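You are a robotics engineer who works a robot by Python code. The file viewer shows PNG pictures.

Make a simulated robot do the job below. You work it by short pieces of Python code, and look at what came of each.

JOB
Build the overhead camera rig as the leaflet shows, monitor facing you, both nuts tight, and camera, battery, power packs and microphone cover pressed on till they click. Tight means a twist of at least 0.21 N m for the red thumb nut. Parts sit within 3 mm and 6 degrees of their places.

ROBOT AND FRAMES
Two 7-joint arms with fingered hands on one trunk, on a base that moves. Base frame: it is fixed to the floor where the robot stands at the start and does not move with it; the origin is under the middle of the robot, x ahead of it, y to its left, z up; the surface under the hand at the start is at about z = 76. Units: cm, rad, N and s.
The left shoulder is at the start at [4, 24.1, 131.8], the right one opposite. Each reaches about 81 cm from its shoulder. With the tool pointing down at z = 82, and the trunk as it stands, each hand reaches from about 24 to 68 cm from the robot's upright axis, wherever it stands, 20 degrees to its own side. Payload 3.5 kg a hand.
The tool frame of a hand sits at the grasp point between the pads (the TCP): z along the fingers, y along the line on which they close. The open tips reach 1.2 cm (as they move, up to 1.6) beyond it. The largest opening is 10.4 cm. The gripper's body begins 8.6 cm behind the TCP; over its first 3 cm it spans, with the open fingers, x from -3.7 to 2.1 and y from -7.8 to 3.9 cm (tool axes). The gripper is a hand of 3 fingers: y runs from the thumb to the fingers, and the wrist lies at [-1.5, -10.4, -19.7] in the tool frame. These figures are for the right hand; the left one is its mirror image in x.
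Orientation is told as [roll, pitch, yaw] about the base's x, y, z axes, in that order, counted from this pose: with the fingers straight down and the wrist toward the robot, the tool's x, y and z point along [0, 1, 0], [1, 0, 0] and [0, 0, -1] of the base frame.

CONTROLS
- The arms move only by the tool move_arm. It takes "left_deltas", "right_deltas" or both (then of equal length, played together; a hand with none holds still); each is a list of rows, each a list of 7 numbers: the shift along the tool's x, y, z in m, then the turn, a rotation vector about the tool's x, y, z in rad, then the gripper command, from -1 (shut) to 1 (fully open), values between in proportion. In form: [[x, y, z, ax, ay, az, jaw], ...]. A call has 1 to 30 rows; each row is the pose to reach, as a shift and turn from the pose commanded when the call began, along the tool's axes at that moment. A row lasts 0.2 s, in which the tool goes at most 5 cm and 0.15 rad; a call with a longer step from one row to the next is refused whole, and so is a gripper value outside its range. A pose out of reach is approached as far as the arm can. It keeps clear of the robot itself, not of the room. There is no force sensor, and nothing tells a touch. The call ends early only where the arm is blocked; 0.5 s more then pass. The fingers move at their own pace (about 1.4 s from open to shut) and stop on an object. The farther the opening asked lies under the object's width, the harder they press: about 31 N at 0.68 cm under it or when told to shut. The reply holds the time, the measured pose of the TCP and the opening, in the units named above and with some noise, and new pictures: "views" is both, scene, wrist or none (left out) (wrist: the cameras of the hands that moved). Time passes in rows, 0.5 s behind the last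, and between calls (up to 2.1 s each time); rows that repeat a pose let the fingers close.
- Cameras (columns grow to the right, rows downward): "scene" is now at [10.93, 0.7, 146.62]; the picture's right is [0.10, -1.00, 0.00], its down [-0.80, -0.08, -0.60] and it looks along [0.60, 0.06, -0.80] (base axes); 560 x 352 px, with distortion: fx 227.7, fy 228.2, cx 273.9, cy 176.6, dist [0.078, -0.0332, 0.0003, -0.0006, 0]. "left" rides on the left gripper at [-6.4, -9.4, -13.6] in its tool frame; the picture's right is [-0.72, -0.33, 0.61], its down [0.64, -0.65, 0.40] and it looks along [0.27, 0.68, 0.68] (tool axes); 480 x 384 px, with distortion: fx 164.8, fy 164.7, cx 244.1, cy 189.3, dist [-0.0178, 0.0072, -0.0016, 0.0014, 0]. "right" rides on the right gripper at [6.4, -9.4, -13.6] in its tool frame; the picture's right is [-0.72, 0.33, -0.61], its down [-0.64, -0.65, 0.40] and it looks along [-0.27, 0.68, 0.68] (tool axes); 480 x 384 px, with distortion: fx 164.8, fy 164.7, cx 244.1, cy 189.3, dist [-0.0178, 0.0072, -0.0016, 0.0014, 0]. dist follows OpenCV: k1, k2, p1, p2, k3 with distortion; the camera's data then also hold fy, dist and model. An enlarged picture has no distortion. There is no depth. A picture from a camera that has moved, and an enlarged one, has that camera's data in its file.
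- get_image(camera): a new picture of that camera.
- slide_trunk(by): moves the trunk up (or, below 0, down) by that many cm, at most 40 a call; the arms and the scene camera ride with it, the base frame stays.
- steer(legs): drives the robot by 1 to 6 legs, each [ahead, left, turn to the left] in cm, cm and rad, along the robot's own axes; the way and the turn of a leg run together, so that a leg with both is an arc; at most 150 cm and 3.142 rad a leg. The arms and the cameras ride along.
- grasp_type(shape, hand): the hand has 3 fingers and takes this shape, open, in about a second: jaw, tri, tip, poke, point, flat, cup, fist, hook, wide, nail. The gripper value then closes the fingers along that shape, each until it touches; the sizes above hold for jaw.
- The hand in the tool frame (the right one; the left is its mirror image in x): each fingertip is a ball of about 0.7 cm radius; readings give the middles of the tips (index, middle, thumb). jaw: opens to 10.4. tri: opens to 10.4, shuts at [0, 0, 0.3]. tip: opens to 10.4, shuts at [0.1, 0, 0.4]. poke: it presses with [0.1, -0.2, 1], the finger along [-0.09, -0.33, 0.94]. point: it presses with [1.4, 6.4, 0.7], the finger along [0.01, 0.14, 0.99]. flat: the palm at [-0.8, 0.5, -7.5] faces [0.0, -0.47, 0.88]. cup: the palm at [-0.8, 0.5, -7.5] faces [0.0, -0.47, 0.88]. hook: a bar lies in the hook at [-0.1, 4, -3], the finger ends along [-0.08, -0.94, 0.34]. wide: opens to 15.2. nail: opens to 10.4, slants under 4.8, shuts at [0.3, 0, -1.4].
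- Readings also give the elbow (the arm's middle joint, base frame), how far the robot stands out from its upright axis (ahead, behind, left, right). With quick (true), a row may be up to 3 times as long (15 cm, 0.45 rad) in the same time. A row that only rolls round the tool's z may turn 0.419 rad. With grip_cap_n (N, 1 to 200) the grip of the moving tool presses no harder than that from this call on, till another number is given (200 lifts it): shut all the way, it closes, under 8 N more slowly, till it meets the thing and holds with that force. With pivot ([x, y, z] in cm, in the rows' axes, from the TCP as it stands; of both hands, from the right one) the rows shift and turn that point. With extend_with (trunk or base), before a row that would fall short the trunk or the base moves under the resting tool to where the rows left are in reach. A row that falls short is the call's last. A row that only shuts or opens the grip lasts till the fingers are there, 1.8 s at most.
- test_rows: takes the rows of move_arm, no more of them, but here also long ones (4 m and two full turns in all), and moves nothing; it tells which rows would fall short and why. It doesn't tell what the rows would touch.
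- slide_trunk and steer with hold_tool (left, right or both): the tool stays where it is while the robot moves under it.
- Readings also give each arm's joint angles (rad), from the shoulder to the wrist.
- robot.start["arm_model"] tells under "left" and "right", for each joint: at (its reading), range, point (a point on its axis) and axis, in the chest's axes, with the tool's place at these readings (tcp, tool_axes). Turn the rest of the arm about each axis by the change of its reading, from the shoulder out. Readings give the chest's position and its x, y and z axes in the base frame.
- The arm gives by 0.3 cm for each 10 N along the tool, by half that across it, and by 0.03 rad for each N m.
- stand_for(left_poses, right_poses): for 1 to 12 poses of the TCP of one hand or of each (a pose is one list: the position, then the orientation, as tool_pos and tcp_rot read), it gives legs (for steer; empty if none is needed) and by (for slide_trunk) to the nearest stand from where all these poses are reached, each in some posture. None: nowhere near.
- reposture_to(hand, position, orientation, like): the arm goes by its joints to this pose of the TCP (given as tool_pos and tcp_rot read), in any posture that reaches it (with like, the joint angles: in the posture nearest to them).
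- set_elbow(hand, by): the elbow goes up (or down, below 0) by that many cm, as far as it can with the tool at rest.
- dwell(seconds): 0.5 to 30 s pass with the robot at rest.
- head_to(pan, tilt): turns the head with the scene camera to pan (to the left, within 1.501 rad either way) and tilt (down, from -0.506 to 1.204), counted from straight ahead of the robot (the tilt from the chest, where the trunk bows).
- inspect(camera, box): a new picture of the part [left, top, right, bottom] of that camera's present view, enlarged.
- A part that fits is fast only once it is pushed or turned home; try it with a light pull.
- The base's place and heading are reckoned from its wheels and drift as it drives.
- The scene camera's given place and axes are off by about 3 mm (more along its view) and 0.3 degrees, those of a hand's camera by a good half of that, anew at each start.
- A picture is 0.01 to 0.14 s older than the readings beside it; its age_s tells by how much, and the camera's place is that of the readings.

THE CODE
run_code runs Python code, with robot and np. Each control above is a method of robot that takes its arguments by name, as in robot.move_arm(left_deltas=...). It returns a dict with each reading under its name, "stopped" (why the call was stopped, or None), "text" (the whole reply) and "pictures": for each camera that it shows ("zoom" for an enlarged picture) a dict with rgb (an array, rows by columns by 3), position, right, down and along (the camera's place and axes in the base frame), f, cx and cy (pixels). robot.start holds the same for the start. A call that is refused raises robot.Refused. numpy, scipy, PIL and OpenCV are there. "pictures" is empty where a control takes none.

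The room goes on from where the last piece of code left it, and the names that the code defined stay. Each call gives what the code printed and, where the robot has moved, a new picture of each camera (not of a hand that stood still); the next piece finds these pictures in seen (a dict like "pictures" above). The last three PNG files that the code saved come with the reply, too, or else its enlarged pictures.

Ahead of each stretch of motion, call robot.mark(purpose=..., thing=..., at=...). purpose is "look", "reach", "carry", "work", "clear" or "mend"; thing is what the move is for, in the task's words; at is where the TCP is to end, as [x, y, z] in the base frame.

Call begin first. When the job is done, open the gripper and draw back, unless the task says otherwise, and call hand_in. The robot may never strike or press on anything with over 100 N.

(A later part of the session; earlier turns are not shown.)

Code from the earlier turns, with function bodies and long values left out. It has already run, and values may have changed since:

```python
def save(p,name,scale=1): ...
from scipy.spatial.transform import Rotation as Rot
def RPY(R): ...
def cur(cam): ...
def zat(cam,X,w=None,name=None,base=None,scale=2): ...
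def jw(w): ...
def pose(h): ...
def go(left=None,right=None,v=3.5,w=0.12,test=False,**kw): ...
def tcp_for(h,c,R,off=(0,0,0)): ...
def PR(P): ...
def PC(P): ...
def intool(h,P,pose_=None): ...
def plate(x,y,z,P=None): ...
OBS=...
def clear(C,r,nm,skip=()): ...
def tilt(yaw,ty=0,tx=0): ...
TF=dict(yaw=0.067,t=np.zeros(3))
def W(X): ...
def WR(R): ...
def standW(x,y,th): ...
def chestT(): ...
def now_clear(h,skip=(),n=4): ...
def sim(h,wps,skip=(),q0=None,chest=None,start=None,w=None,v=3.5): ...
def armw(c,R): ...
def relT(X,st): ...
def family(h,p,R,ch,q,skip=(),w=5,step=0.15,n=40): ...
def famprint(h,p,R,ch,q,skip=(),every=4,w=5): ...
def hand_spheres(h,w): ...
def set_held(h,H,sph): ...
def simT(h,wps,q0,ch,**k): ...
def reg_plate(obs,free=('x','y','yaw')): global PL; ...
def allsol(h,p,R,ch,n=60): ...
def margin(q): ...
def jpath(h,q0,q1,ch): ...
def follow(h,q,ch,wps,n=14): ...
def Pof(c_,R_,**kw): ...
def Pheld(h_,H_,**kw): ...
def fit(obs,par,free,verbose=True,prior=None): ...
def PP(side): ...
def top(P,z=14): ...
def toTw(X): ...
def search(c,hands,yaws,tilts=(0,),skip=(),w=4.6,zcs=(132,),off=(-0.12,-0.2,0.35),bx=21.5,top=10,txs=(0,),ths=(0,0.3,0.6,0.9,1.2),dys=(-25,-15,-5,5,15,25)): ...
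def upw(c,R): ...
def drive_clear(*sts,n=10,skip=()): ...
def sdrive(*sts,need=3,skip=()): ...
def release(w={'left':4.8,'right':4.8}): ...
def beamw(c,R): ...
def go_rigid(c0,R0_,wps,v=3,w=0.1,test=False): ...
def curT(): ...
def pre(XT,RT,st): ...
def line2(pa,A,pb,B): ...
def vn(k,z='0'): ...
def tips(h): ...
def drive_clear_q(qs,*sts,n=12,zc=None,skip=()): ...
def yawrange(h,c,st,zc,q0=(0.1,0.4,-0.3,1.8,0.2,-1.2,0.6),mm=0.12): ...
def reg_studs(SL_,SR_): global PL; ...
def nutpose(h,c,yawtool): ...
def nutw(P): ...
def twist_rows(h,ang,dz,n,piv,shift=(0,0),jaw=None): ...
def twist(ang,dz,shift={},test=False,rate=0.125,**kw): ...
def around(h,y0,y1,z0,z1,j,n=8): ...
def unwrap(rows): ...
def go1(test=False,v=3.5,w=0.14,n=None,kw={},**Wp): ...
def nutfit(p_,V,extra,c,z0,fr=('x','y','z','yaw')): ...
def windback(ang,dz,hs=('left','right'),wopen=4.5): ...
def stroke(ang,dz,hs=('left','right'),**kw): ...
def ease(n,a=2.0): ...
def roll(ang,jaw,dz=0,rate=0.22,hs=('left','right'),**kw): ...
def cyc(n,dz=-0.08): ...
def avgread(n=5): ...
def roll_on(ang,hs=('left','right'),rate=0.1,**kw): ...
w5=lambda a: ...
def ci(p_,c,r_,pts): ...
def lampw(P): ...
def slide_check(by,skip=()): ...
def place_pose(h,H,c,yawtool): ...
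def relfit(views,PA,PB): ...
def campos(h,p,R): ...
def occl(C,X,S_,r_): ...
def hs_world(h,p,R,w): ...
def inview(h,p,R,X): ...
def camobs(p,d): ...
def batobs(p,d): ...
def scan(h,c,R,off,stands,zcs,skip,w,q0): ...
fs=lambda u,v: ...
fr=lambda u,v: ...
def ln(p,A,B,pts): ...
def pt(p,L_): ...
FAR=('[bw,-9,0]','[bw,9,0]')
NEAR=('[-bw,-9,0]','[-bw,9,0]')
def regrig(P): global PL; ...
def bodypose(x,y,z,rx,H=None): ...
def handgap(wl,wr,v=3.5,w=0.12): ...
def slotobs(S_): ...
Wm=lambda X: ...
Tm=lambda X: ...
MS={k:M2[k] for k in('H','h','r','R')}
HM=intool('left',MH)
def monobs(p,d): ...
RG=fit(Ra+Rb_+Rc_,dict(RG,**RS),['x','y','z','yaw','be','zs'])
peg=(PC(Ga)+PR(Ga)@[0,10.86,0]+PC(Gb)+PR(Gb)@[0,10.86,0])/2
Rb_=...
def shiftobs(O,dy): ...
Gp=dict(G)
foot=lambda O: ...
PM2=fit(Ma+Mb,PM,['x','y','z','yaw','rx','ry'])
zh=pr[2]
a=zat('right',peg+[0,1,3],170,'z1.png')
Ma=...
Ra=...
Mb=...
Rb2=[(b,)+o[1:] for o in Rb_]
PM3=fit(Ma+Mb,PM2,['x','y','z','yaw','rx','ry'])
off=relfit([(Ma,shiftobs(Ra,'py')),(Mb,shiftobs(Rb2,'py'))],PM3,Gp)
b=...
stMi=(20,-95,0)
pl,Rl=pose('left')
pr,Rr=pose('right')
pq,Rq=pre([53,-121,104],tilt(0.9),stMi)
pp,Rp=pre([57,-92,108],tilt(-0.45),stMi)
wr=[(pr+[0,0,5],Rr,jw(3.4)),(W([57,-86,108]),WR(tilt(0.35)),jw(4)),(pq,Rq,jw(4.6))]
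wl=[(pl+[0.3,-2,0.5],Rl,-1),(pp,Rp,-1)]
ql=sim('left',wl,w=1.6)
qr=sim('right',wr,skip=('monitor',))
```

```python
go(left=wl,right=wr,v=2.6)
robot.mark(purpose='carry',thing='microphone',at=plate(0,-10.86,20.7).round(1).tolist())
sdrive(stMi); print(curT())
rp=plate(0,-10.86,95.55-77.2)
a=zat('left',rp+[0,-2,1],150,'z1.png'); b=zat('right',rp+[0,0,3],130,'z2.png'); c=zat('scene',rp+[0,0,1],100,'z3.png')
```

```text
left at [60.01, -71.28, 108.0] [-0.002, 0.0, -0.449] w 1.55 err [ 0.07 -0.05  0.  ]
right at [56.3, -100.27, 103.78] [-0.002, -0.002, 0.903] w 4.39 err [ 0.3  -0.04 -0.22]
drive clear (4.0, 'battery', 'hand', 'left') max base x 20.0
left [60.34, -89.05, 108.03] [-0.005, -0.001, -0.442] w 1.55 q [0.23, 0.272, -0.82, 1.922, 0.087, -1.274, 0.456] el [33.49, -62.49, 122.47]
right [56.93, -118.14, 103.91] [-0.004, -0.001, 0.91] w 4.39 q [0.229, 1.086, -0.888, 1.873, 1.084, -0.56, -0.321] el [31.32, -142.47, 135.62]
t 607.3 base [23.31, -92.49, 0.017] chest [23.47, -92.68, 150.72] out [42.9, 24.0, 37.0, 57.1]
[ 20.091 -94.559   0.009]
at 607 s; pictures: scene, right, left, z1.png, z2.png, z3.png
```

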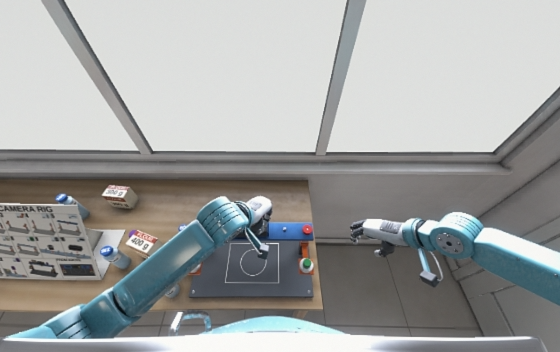

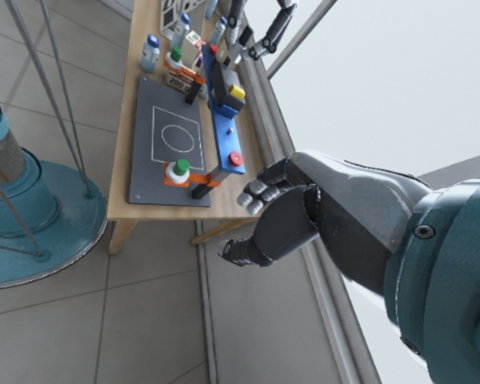

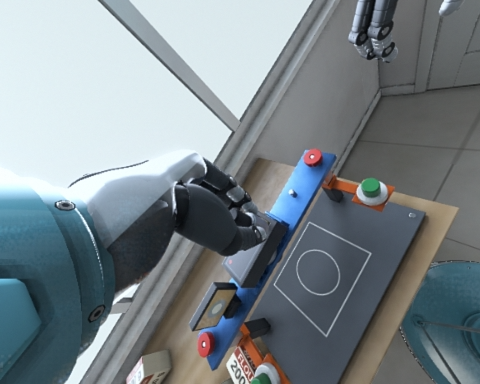

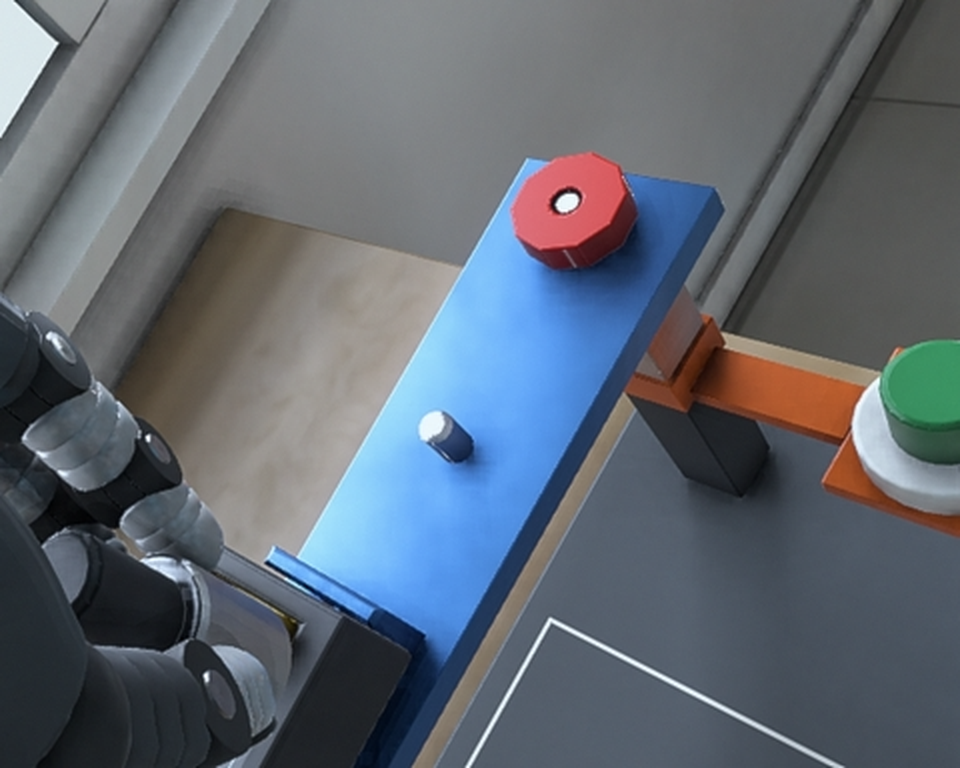

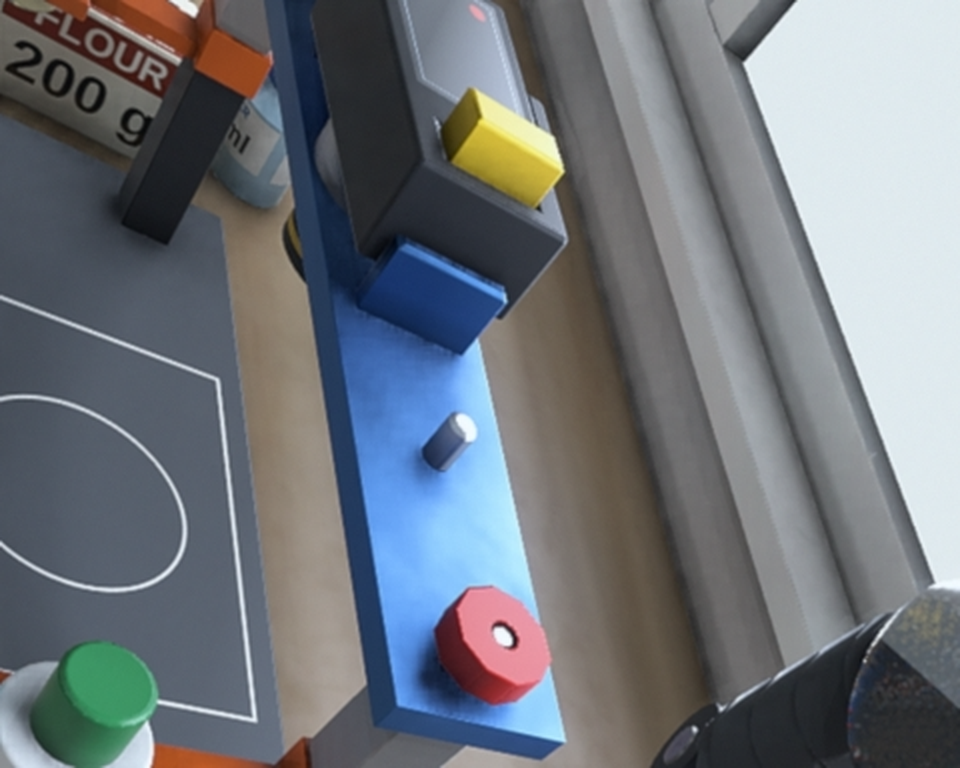

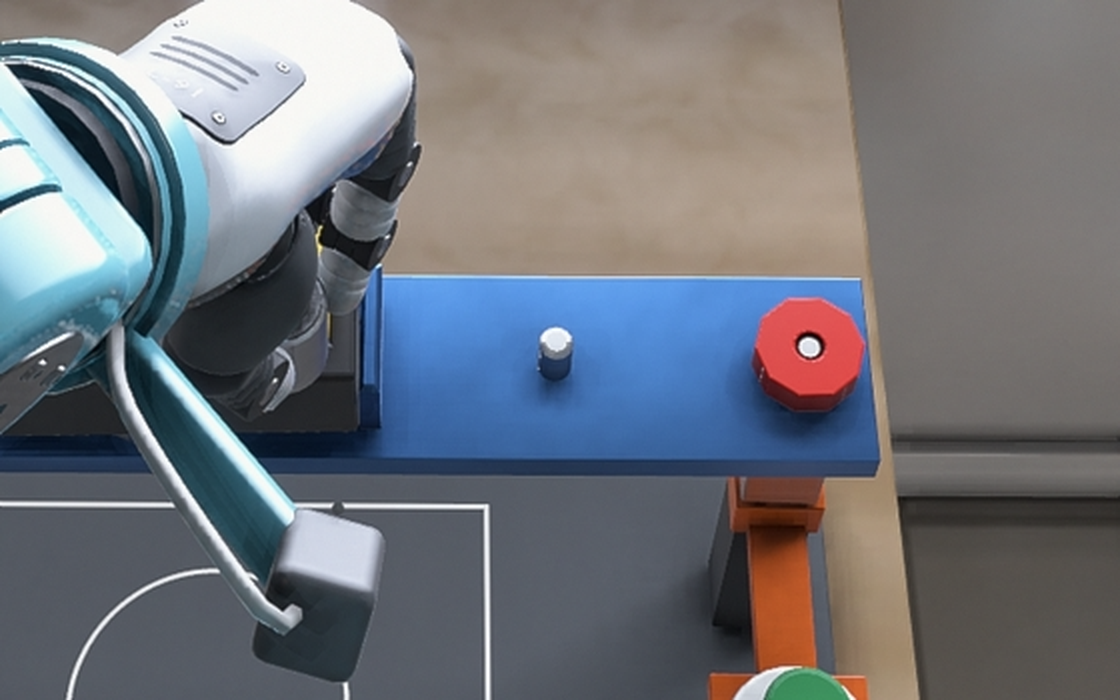

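```python
RG.update(qx=0,qy=-10.86,qh=1.6,qr=0.5)
Ra=pt(a,[('[qx,qy,qh]',432,425),('[0,-D,zs]',566,202),('[bw,-be,0]',527,158),('[-bw,-be,0]',715,187),('[-wx,-yo,0]',426,635),('[wx,-yo,wh]',275,546)])+ci(a,'[qx,qy,0]','qr',[(473,445),(455,463),(467,457)])+ln(a,*FAR,[(440,308),(305,548)])
Rb_=pt(b,[('[qx,qy,qh]',465,425),('[0,-D,zs]',504,636),('[bw,-be,0]',565,744),('[-bw,-be,0]',395,708),('[-wx,-yo,0]',361,307),('[wx,-yo,0]',461,353),('[wx,-yo,wh]',507,303)])+ci(b,'[qx,qy,0]','qr',[(422,452),(440,472),(427,465)])+ln(b,*FAR,[(480,350),(532,600)])
Rc_=pt(c,[('[qx,qy,qh]',556,338),('[0,-D,zs]',810,347),('[bw,-be,0]',861,279),('[-bw,-be,0]',879,461),('[-wx,-yo,0]',381,428)])+ci(c,'[qx,qy,0]','qr',[(555,380),(539,367),(571,367)])+ln(c,*FAR,[(400,277)])+ln(c,*NEAR,[(300,458)])
RG=fit(Ra+Rb_+Rc_,RG,['x','y','z','yaw','qx','qy','qh','qr'])
Ga=fit(Ra,dict(RG,z=95.55),['x','y','yaw','qx','qy','qh']); Gb=fit(Rb_,dict(RG,z=95.55),['x','y','yaw','qx','qy','qh']); Gc=fit(Rc_,dict(RG,z=95.55),['x','y','yaw','qx','qy','qh'])
regrig(RG)
rp=PC(Ga)+PR(Ga)@[Ga['qx'],Ga['qy'],0]; print(rp,PC(Gb)+PR(Gb)@[Gb['qx'],Gb['qy'],0])
HM=(np.array([0.25,0.15,2.3]),HM[1])
pm,Rm_=place_pose('left',HM,rp+[0,0,2.5],-0.35); print(pm,RPY(Rm_))
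pl,Rl=pose('left')
wl=[(pm+[-0.8,0,6.5],Rm_,-1),(pm+[0,0,2.5],Rm_,-1),(pm,Rm_,-1)]
sim('left',wl,w=1.6,skip=('walls',)); t=go(left=wl,test=True)
if 'every row' in t['text']:
    go(left=wl,v=2.0)
    a=zat('left',rp+[0,0,2.5],130,'z1.png'); b=zat('right',rp+[0,0,3],80,'z2.png'); c=zat('scene',rp+[0,0,2],50,'z3.png')
```

```text
x=64.982(0.017) y=-84.808(0.009) z=95.580(0.013) yaw=0.004(0.001) qx=0.130(0.023) qy=-11.148(0.016) qh=1.467(0.035) qr=0.589(0.02) | rms 0.102 max 0.28@15
x=64.856(0.029) y=-84.907(0.014) yaw=0.012(0.002) qx=0.167(0.026) qy=-11.254(0.027) qh=1.419(0.061) | rms 0.033 max 0.07@1
x=65.152(0.026) y=-84.789(0.017) yaw=0.004(0.002) qx=0.093(0.03) qy=-11.168(0.034) qh=1.498(0.04) | rms 0.058 max 0.15@4
x=64.891(0.026) y=-84.606(0.015) yaw=0.004(0.002) qx=0.203(0.029) qy=-11.205(0.024) qh=1.421(0.086) | rms 0.035 max 0.08@1
[ 65.153 -96.159  95.55 ] [ 65.295 -95.956  95.55 ]
[ 64.928 -96.353 100.349] [ 0.004  0.002 -0.35 ]
sim left end q [ 0.33 -0.01 -0.88  1.35 -0.1  -1.02  0.59] [(1.9, 'beam', 'hand', [62.0, -99.0, 100.0]), (3.8, 'battery', 'hand', [58.0, -93.0, 108.0]), (4.3, 'postR', 'hand', [62.0, -99.0, 100.0]), (4.4, 'camera', 'hand', [62.0, -99.0, 101.0])]
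6 rows: every row is in reach
left fingertips at the last pose, as now bent (base frame): [[66.0, -97.4, 99.9], [66.7, -95.8, 100.0], [63.4, -95.9, 100.0]]
left at [65.03, -96.41, 100.34] [0.009, 0.006, -0.349] w 1.55 err [ 0.1  -0.06 -0.01]
at 610 s; pictures: scene, left, z1.png, z2.png, z3.png
```

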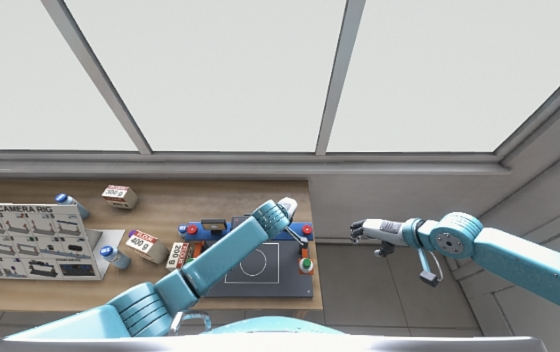

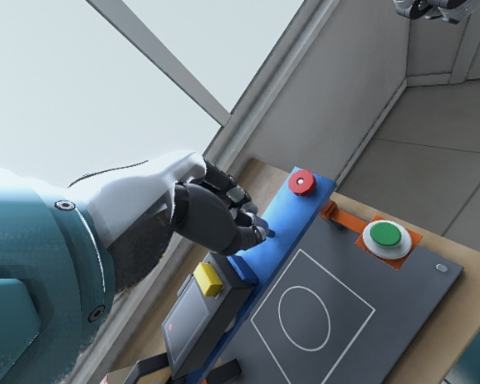

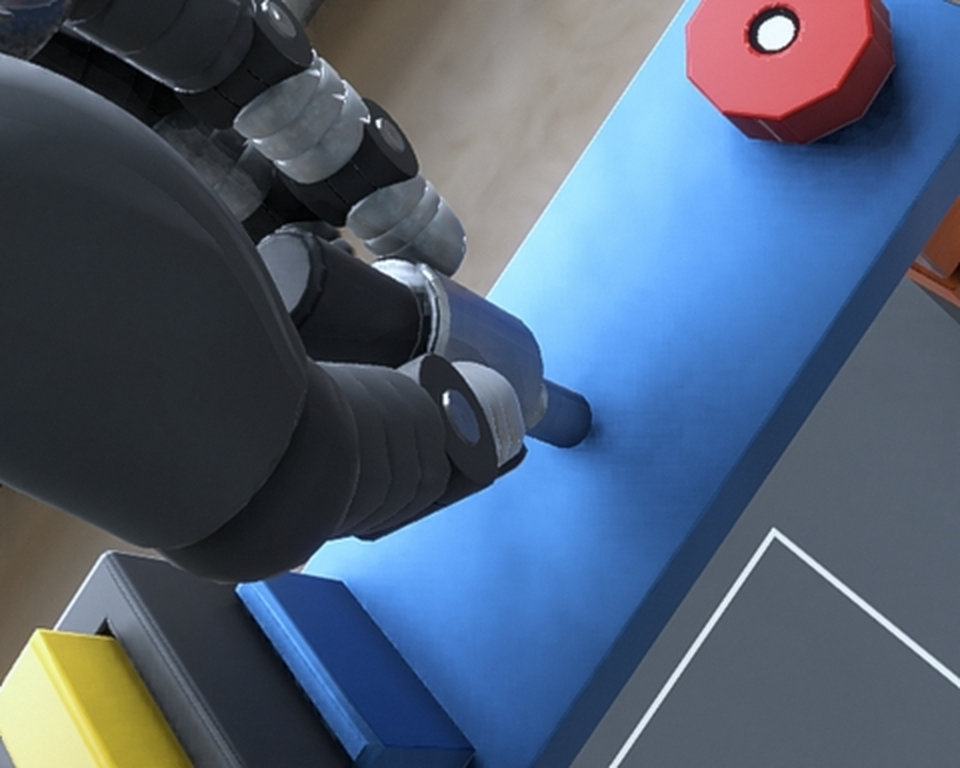

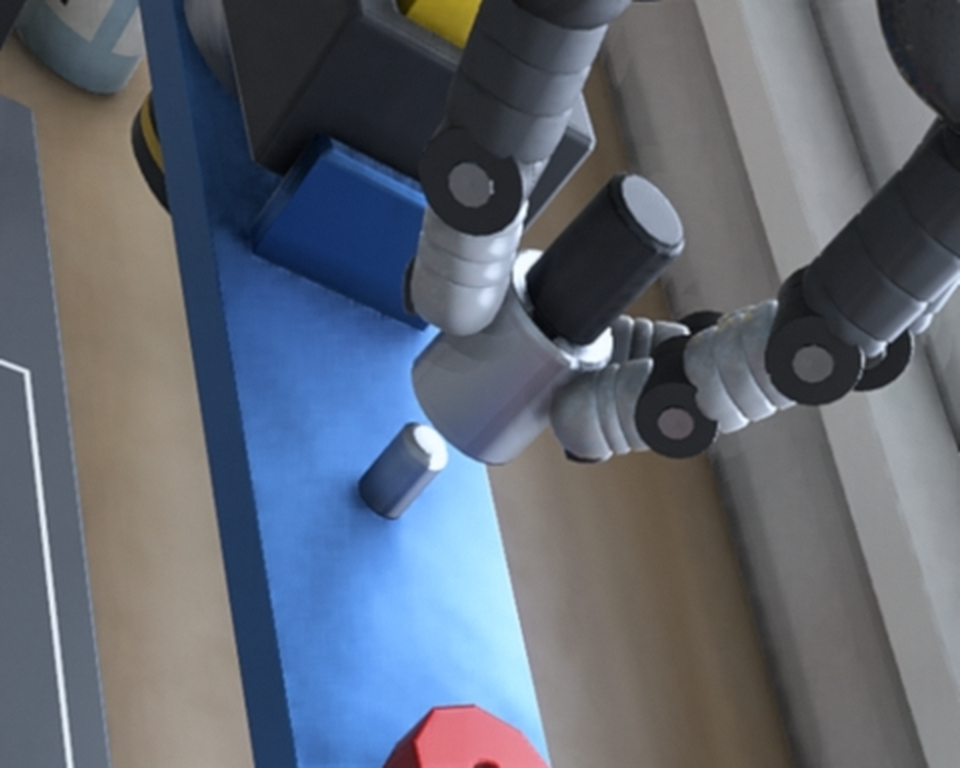

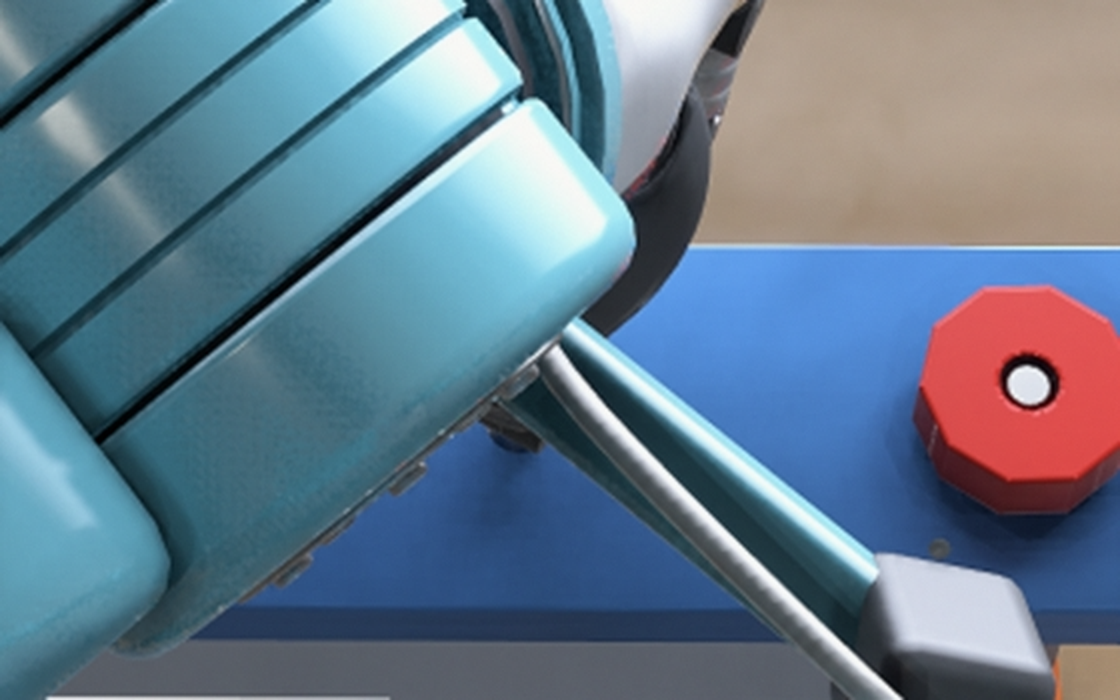

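```python
Mb=pt(b,[('[0,0,H]',651,212)])+ci(b,'[0,0,H-0.1]','r',[(627,173),(660,192),(684,235),(675,256)])+ci(b,'[0,0,h]','r',[(527,280),(540,320),(575,345),(603,333)])+ci(b,'[0,0,h-0.1]','R',[(513,272),(527,251),(575,367),(610,355)])+ci(b,'[0,0,0.05]','R',[(412,378),(425,415),(460,450),(497,464)])
Qb=pt(b,[('[0,0,qh]',430,445)])+ci(b,'[0,0,0]','qr',[(359,487),(372,509),(392,519)])+ci(b,'[0,0,qh-0.15]','qr',[(413,422),(447,460)])
Ma=ci(a,'[0,0,H-0.1]','r',[(290,225),(258,245),(325,265)])+ci(a,'[0,0,h]','r',[(422,320),(413,293),(415,355)])+ci(a,'[0,0,h-0.1]','R',[(400,259),(430,272),(449,310),(445,345)])+ci(a,'[0,0,0.05]','R',[(543,370),(533,333),(540,395)])
Qa=ci(a,'[0,0,0]','qr',[(592,415),(583,440),(565,447),(583,398)])+ln(a,'[0,0,0]','[0,0,1]',[(540,406)])
PM=fit(Ma+Mb,Pheld('left',HM,**MS),['x','y','z','rx','ry','R','r','h','H'])
Q=fit(Qa+Qb,dict(x=rp[0],y=rp[1],z=95.55,yaw=0,qh=1.55,qr=0.53),['x','y','z','qh','qr'])
off=relfit([(Ma,Qa),(Mb,Qb)],PM,Q); intool('left',PM)
off2=relfit([(Ma,Qa),(Mb,Qb)],dict(PM,rx=0.005,ry=0.004),Q)
```

```text
x=65.176(0.028) y=-96.226(0.029) z=97.963(0.029) rx=0.034(0.009) ry=0.013(0.008) R=1.124(0.016) r=0.793(0.016) h=2.790(0.033) H=5.050(0.04) | rms 0.035 max 0.15@22
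x=65.075(0.029) y=-96.192(0.023) z=95.534(0.041) qh=1.485(0.055) qr=0.549(0.026) | rms 0.023 max 0.05@1
offset [-0.11  0.   -2.4 ] res [0.04, 0.04]
left in tool: origin [0.2  0.09 2.38] rot vs upright [0.022 0.013 0.238]
offset [-0.14  0.09 -2.41] res [0.04, 0.04]
at 610 s; pictures: none, as the robot has not moved
```

```python
pl,Rl=pose('left'); cM=PC(PM); dR=Rot.from_rotvec([-0.018,-0.01,0]).as_matrix()
p1=cM+dR@(pl-cM)+[-0.12,0.03,0]; R1=dR@Rl; zh=pl[2]
go(left=[(p1+[0,0,-0.55],R1,-1),(p1+[0,0,-1.4],R1,-1)],v=0.3); print('down',zh-pose('left')[0][2])
a=zat('left',rp+[0,0,2.5],130,'z1.png'); b=zat('right',rp+[0,0,3],80,'z2.png')
```

```text
left at [64.86, -96.43, 99.0] [-0.006, -0.012, -0.349] w 1.45 err [-0.03 -0.09  0.06]
down 1.3400000000000034
at 611 s; pictures: scene, left, z1.png, z2.png
```

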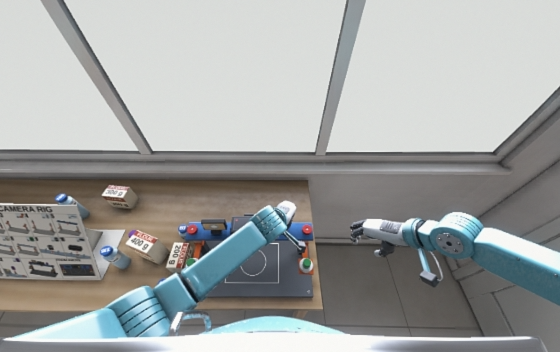

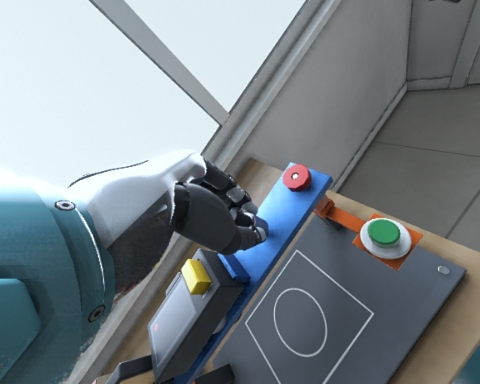

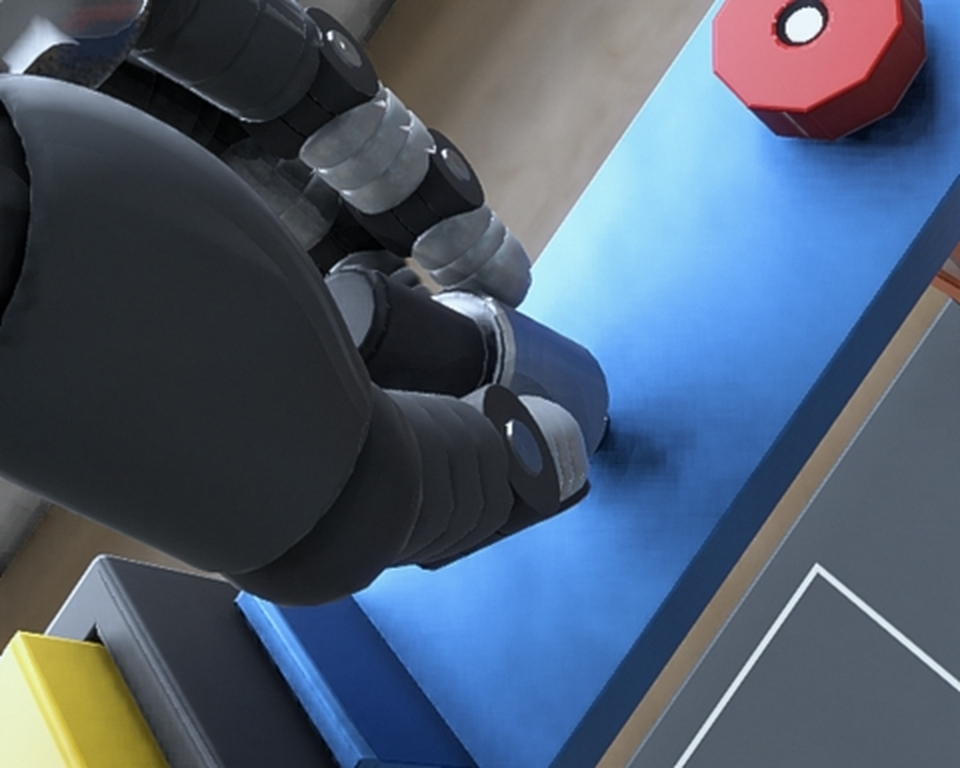

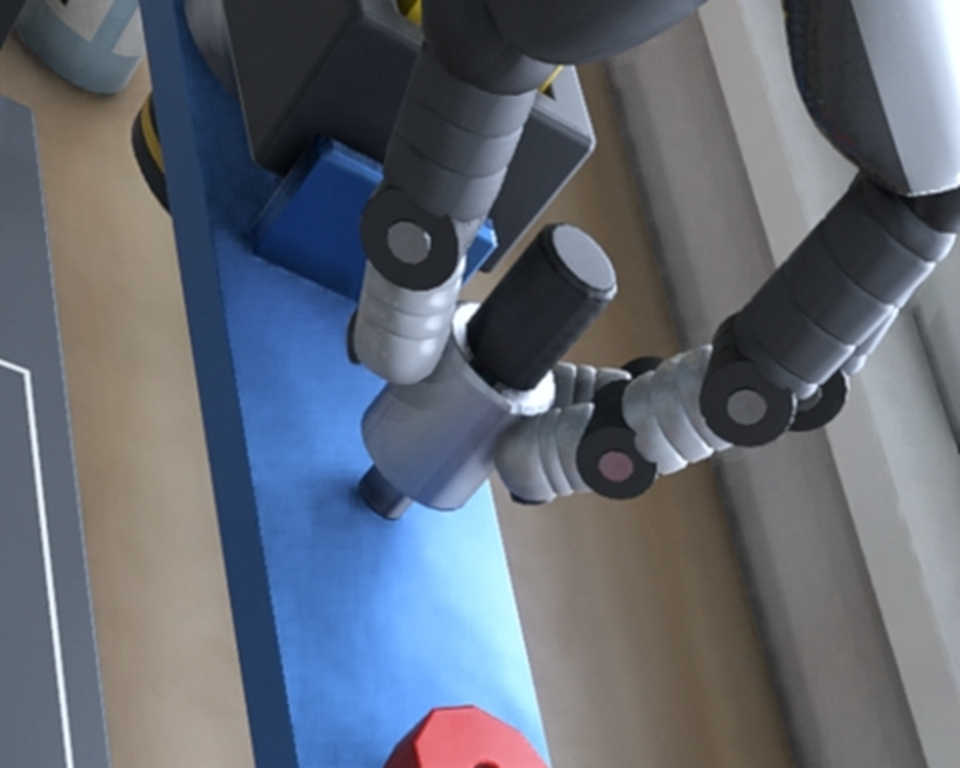

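```python
pl,Rl=pose('left'); zh=pl[2]
go(left=[(pl+[0.0,0.04,-1.22],Rl,-1)],v=0.3); print('down',zh-pose('left')[0][2])
a=zat('left',rp+[0,0,2.5],130,'z1.png'); b=zat('right',rp+[0,0,3],80,'z2.png')
```

```text
left at [64.84, -96.41, 97.75] [-0.006, -0.013, -0.349] w 1.49 err [-0.02 -0.02 -0.03]
down 1.25
at 613 s; pictures: scene, left, z1.png, z2.png
```

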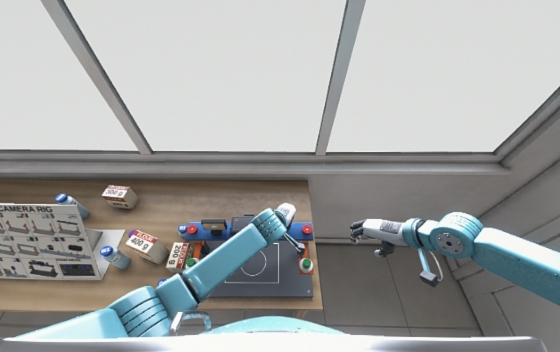

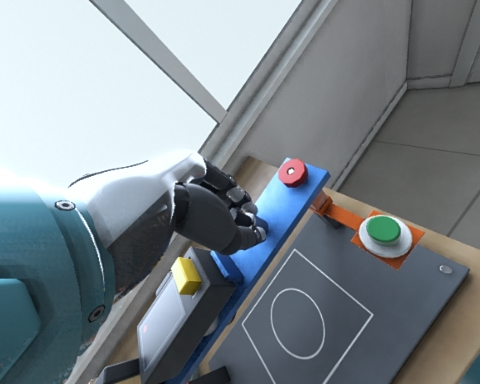

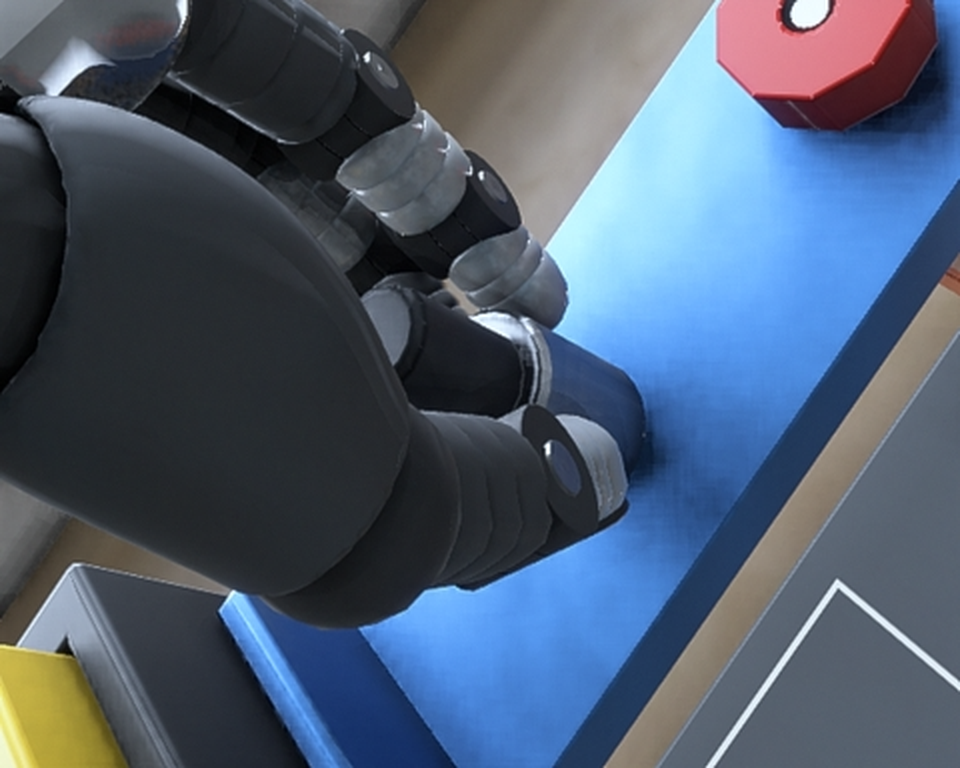

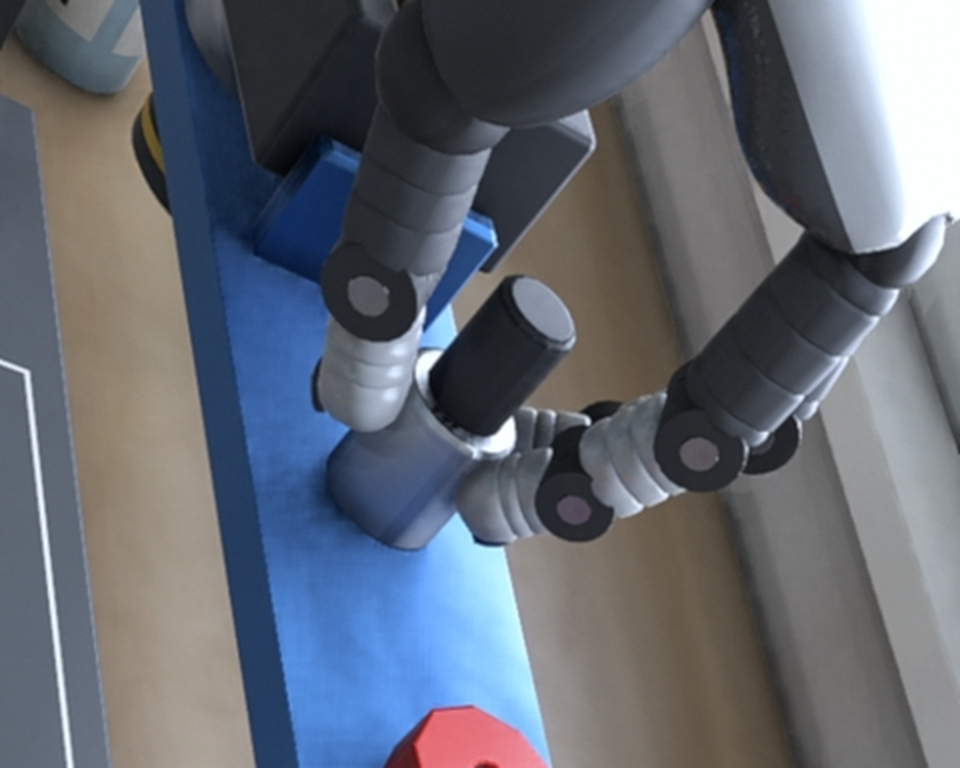

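```python
robot.mark(purpose='clear',thing='microphone',at=[60,-90,108])
release({'left':3.8})
b=zat('right',rp+[0,0,3],80,'z2.png')
OBS['mic']=('cyl',61.85,-98.6,1.2,100.6)
cv=np.array([68.2,-39.9,78.7])
for h,yaws in(('left',(-0.3,0,0.3,0.6)),('right',(1.2,1.5,1.8))):
    for yaw in yaws:
        R=tilt(yaw); p=tcp_for(h,cv,R,(-0.2,0,0.35)); s=hand_spheres(h,5.0)
        print(h,yaw,min(clear(p+[0,0,dz]+s[:,:3]@R.T,s[:,3],['hand']*(len(s)-3)+['cam']*3,('cover',))[:2] for dz in(0,3,6,10,15,20,25)))
for yaw in(0,0.3):
    print('yaw',yaw); scan('left',cv,tilt(yaw),(-0.2,0,0.35),[(21.5,y,0) for y in(-78,-74,-70,-66)],(144,140),('cover',),5,[0.2,0.3,-0.5,1.0,0.3,-0.5,0.3])
```

```text
{'left': (3.64, [64.82, -96.24, 97.65])}
left -0.3 [(-1.4, 'leaflet', 'hand'), (2.1, 'b135', 'hand')]
left 0 [(0.6, 'leaflet', 'hand'), (1.3, 'b135', 'hand')]
left 0.3 [(1.0, 'b135', 'hand'), (2.1, 'fl400', 'hand')]
left 0.6 [(1.3, 'fl400', 'hand'), (1.4, 'b135', 'hand')]
right 1.2 [(0.7, 'fl400', 'hand'), (3.7, 'b135', 'cam')]
right 1.5 [(0.5, 'leaflet', 'hand'), (11.1, 'fl400', 'hand')]
right 1.8 [(0.5, 'leaflet', 'hand'), (11.3, 'fl400', 'hand')]
yaw 0
3.4 (21.5, -74, 0) 144
      (0.49, (3.1, 'leaflet', 'wrist'), [0.4, 0.18, 0.1, 0.52, 0.63, -0.34, -0.66])
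      (0.48, (2.8, 'leaflet', 'wrist'), [0.41, 0.28, -0.3, 0.52, 0.76, -0.27, -0.38])
      (0.48, (2.5, 'leaflet', 'wrist'), [0.46, 0.36, -0.7, 0.52, 0.83, -0.19, -0.05])
3.2 (21.5, -78, 0) 140
      (0.67, (2.9, 'leaflet', 'wrist'), [0.28, 0.26, 0.1, 0.85, 0.57, -0.55, -0.49])
      (0.82, (2.6, 'leaflet', 'wrist'), [0.3, 0.43, -0.3, 0.85, 0.67, -0.44, -0.17])
      (0.81, (2.3, 'leaflet', 'wrist'), [0.39, 0.57, -0.7, 0.85, 0.71, -0.33, 0.16])
3.1 (21.5, -74, 0) 140
      (0.59, (2.7, 'leaflet', 'wrist'), [0.24, 0.19, 0.1, 0.95, 0.4, -0.57, -0.36])
      (0.78, (2.4, 'leaflet', 'wrist'), [0.26, 0.38, -0.3, 0.95, 0.46, -0.48, 0.02])
      (0.91, (2.2, 'leaflet', 'wrist'), [0.36, 0.53, -0.7, 0.95, 0.45, -0.4, 0.42])
3.1 (21.5, -70, 0) 144
      (0.51, (2.8, 'leaflet', 'wrist'), [0.35, 0.1, 0.1, 0.64, 0.38, -0.36, -0.42])
      (0.6, (2.5, 'leaflet', 'wrist'), [0.36, 0.23, -0.3, 0.64, 0.41, -0.31, -0.03])
      (0.6, (2.2, 'leaflet', 'wrist'), [0.42, 0.33, -0.7, 0.64, 0.36, -0.26, 0.4])
yaw 0.3
5.0 (21.5, -78, 0) 144
      (0.43, (4.4, 'leaflet', 'wrist'), [0.43, 0.2, 0.1, 0.47, 0.13, -0.26, 0.06])
      (0.43, (4.1, 'leaflet', 'wrist'), [0.44, 0.29, -0.3, 0.47, 0.15, -0.25, 0.44])
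      (0.43, (4.1, 'leaflet', 'wrist'), [0.48, 0.36, -0.7, 0.47, 0.16, -0.24, 0.84])
5.0 (21.5, -78, 0) 140
      (0.6, (4.3, 'leaflet', 'wrist'), [0.25, 0.2, 0.1, 0.92, 0.09, -0.54, 0.15])
      (0.79, (4.1, 'leaflet', 'wrist'), [0.27, 0.39, -0.3, 0.92, 0.14, -0.52, 0.54])
      (0.89, (4.1, 'leaflet', 'wrist'), [0.36, 0.54, -0.7, 0.92, 0.16, -0.49, 0.92])
4.9 (21.5, -74, 0) 144
      (0.52, (4.2, 'leaflet', 'wrist'), [0.36, 0.12, 0.1, 0.61, -0.11, -0.34, 0.28])
      (0.58, (4.0, 'leaflet', 'wrist'), [0.37, 0.24, -0.3, 0.61, -0.07, -0.35, 0.66])
      (0.58, (4.1, 'leaflet', 'wrist'), [0.43, 0.34, -0.7, 0.61, -0.04, -0.35, 1.03])
4.9 (21.5, -74, 0) 140
      (0.52, (4.2, 'leaflet', 'wrist'), [0.23, 0.12, 0.1, 0.99, -0.05, -0.58, 0.24])
      (0.72, (4.0, 'leaflet', 'wrist'), [0.25, 0.32, -0.3, 0.99, -0.0, -0.58, 0.64])
      (0.89, (4.1, 'leaflet', 'wrist'), [0.34, 0.48, -0.7, 0.99, 0.05, -0.58, 1.01])
at 614 s; pictures: scene, left, z2.png
```

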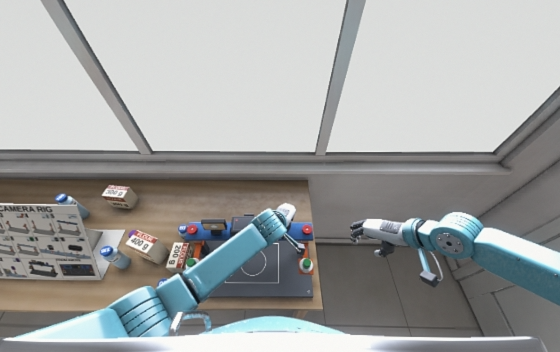

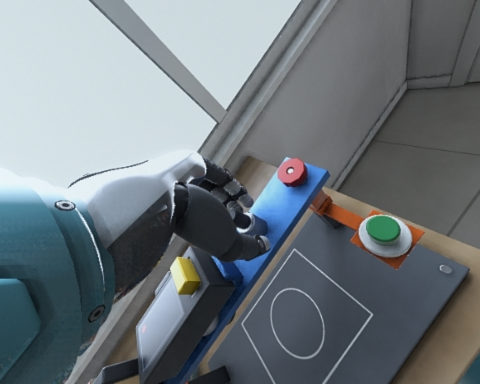

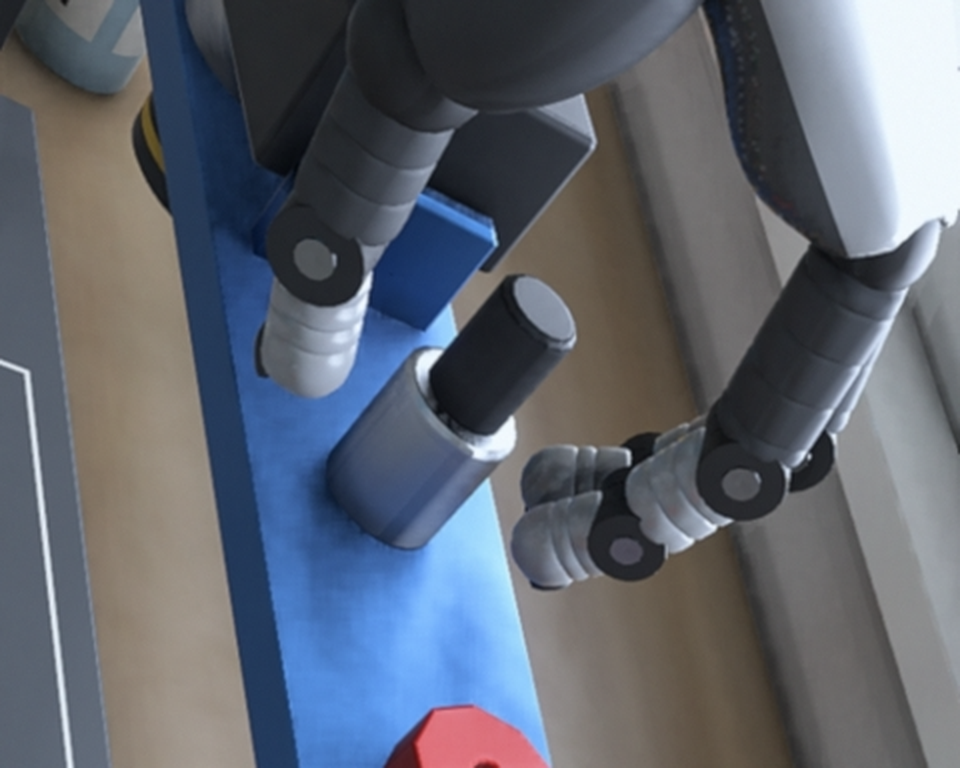

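```python
p=cur('scene'); save(p,'s.png',2)
z=zat('scene',W([68.2,-39.9,77.5]),60,'cv.png')
z2=zat('right',np.array([65.1,-96.2,98.5]),100,'mic.png')
for k in ['leaflet','support','b135','fl400','fl300','fl200','b150','b180','b90','b60','cover','board','tray','tube','stopper','udon']: print(k,OBS[k])
print(curT(), TF)
import os; print([f for f in os.listdir('.') if 'leaf' in f or 'step' in f])
```

```text
leaflet ('box', [60.099999999999994, -13.099999999999998, 89.6], array([[ 0.862,  0.   ,  0.507],
       [ 0.   ,  1.   ,  0.   ],
       [-0.507,  0.   ,  0.862]]), [0.4, 21.2, np.float64(15.195394038984315)])
support ('box', [66.0, -13.5, 84.25], array([[ 0.84 ,  0.   , -0.542],
       [ 0.   ,  1.   ,  0.   ],
       [ 0.542,  0.   ,  0.84 ]]), [0.4, 12.5, np.float64(9.222933372848358)])
b135 ('cyl', 57.7, -40.7, 2.1, 89)
fl400 ('box', [61.3, -49.15, 81.8], array([[ 0.929,  0.371,  0.   ],
       [-0.371,  0.929,  0.   ],
       [ 0.   ,  0.   ,  1.   ]]), [2.95, 4.1, 5.799999999999997])
fl300 ('box', [83.75, -29.7, 80.6], array([[ 0.993,  0.12 ,  0.   ],
       [-0.12 ,  0.993,  0.   ],
       [ 0.   ,  0.   ,  1.   ]]), [2.7, 4.4, 4.5])
fl200 ('box', [58.6, -59.6, 79.15], array([[ 1., -0.,  0.],
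       [ 0.,  1.,  0.],
       [ 0.,  0.,  1.]]), [4.5, 2.9, 3.1499999999999986])
b150 ('cyl', 78.2, -14.1, 2.1, 90.7)
b180 ('cyl', 79, 19, 2.1, 92.2)
b90 ('cyl', 48.6, -60.6, 2.1, 86)
b60 ('cyl', 68.6, -59.6, 2.1, 83.5)
cover ('cyl', 68.3, -39.6, 1.6, 79.7)
board ('box', [59, 32, 77.3], array([[1., 0., 0.],
       [0., 1., 0.],
       [0., 0., 1.]]), [13.6, 18.1, 1.2])
tray ('box', [50, 66, 77], array([[1., 0., 0.],
       [0., 1., 0.],
       [0., 0., 1.]]), [6, 9, 1.2])
tube ('box', [70.6, 65, 80], array([[1., 0., 0.],
       [0., 1., 0.],
       [0., 0., 1.]]), [1.3, 7.5, 4])
stopper ('box', [62.4, 58.5, 77.6], array([[1., 0., 0.],
       [0., 1., 0.],
       [0., 0., 1.]]), [1.3, 1.3, 1.5])
udon ('box', [86.75, 59.15, 89.25], array([[ 0.869,  0.   ,  0.494],
       [ 0.   ,  1.   ,  0.   ],
       [-0.494,  0.   ,  0.869]]), [0.4, 20.85, np.float64(14.66714014387263)])
[ 19.994 -94.915   0.013] {'yaw': np.float64(0.004481900169229283), 't': array([2.891, 2.315, 0.   ])}
[]
at 614 s; pictures: s.png, cv.png, mic.png
```

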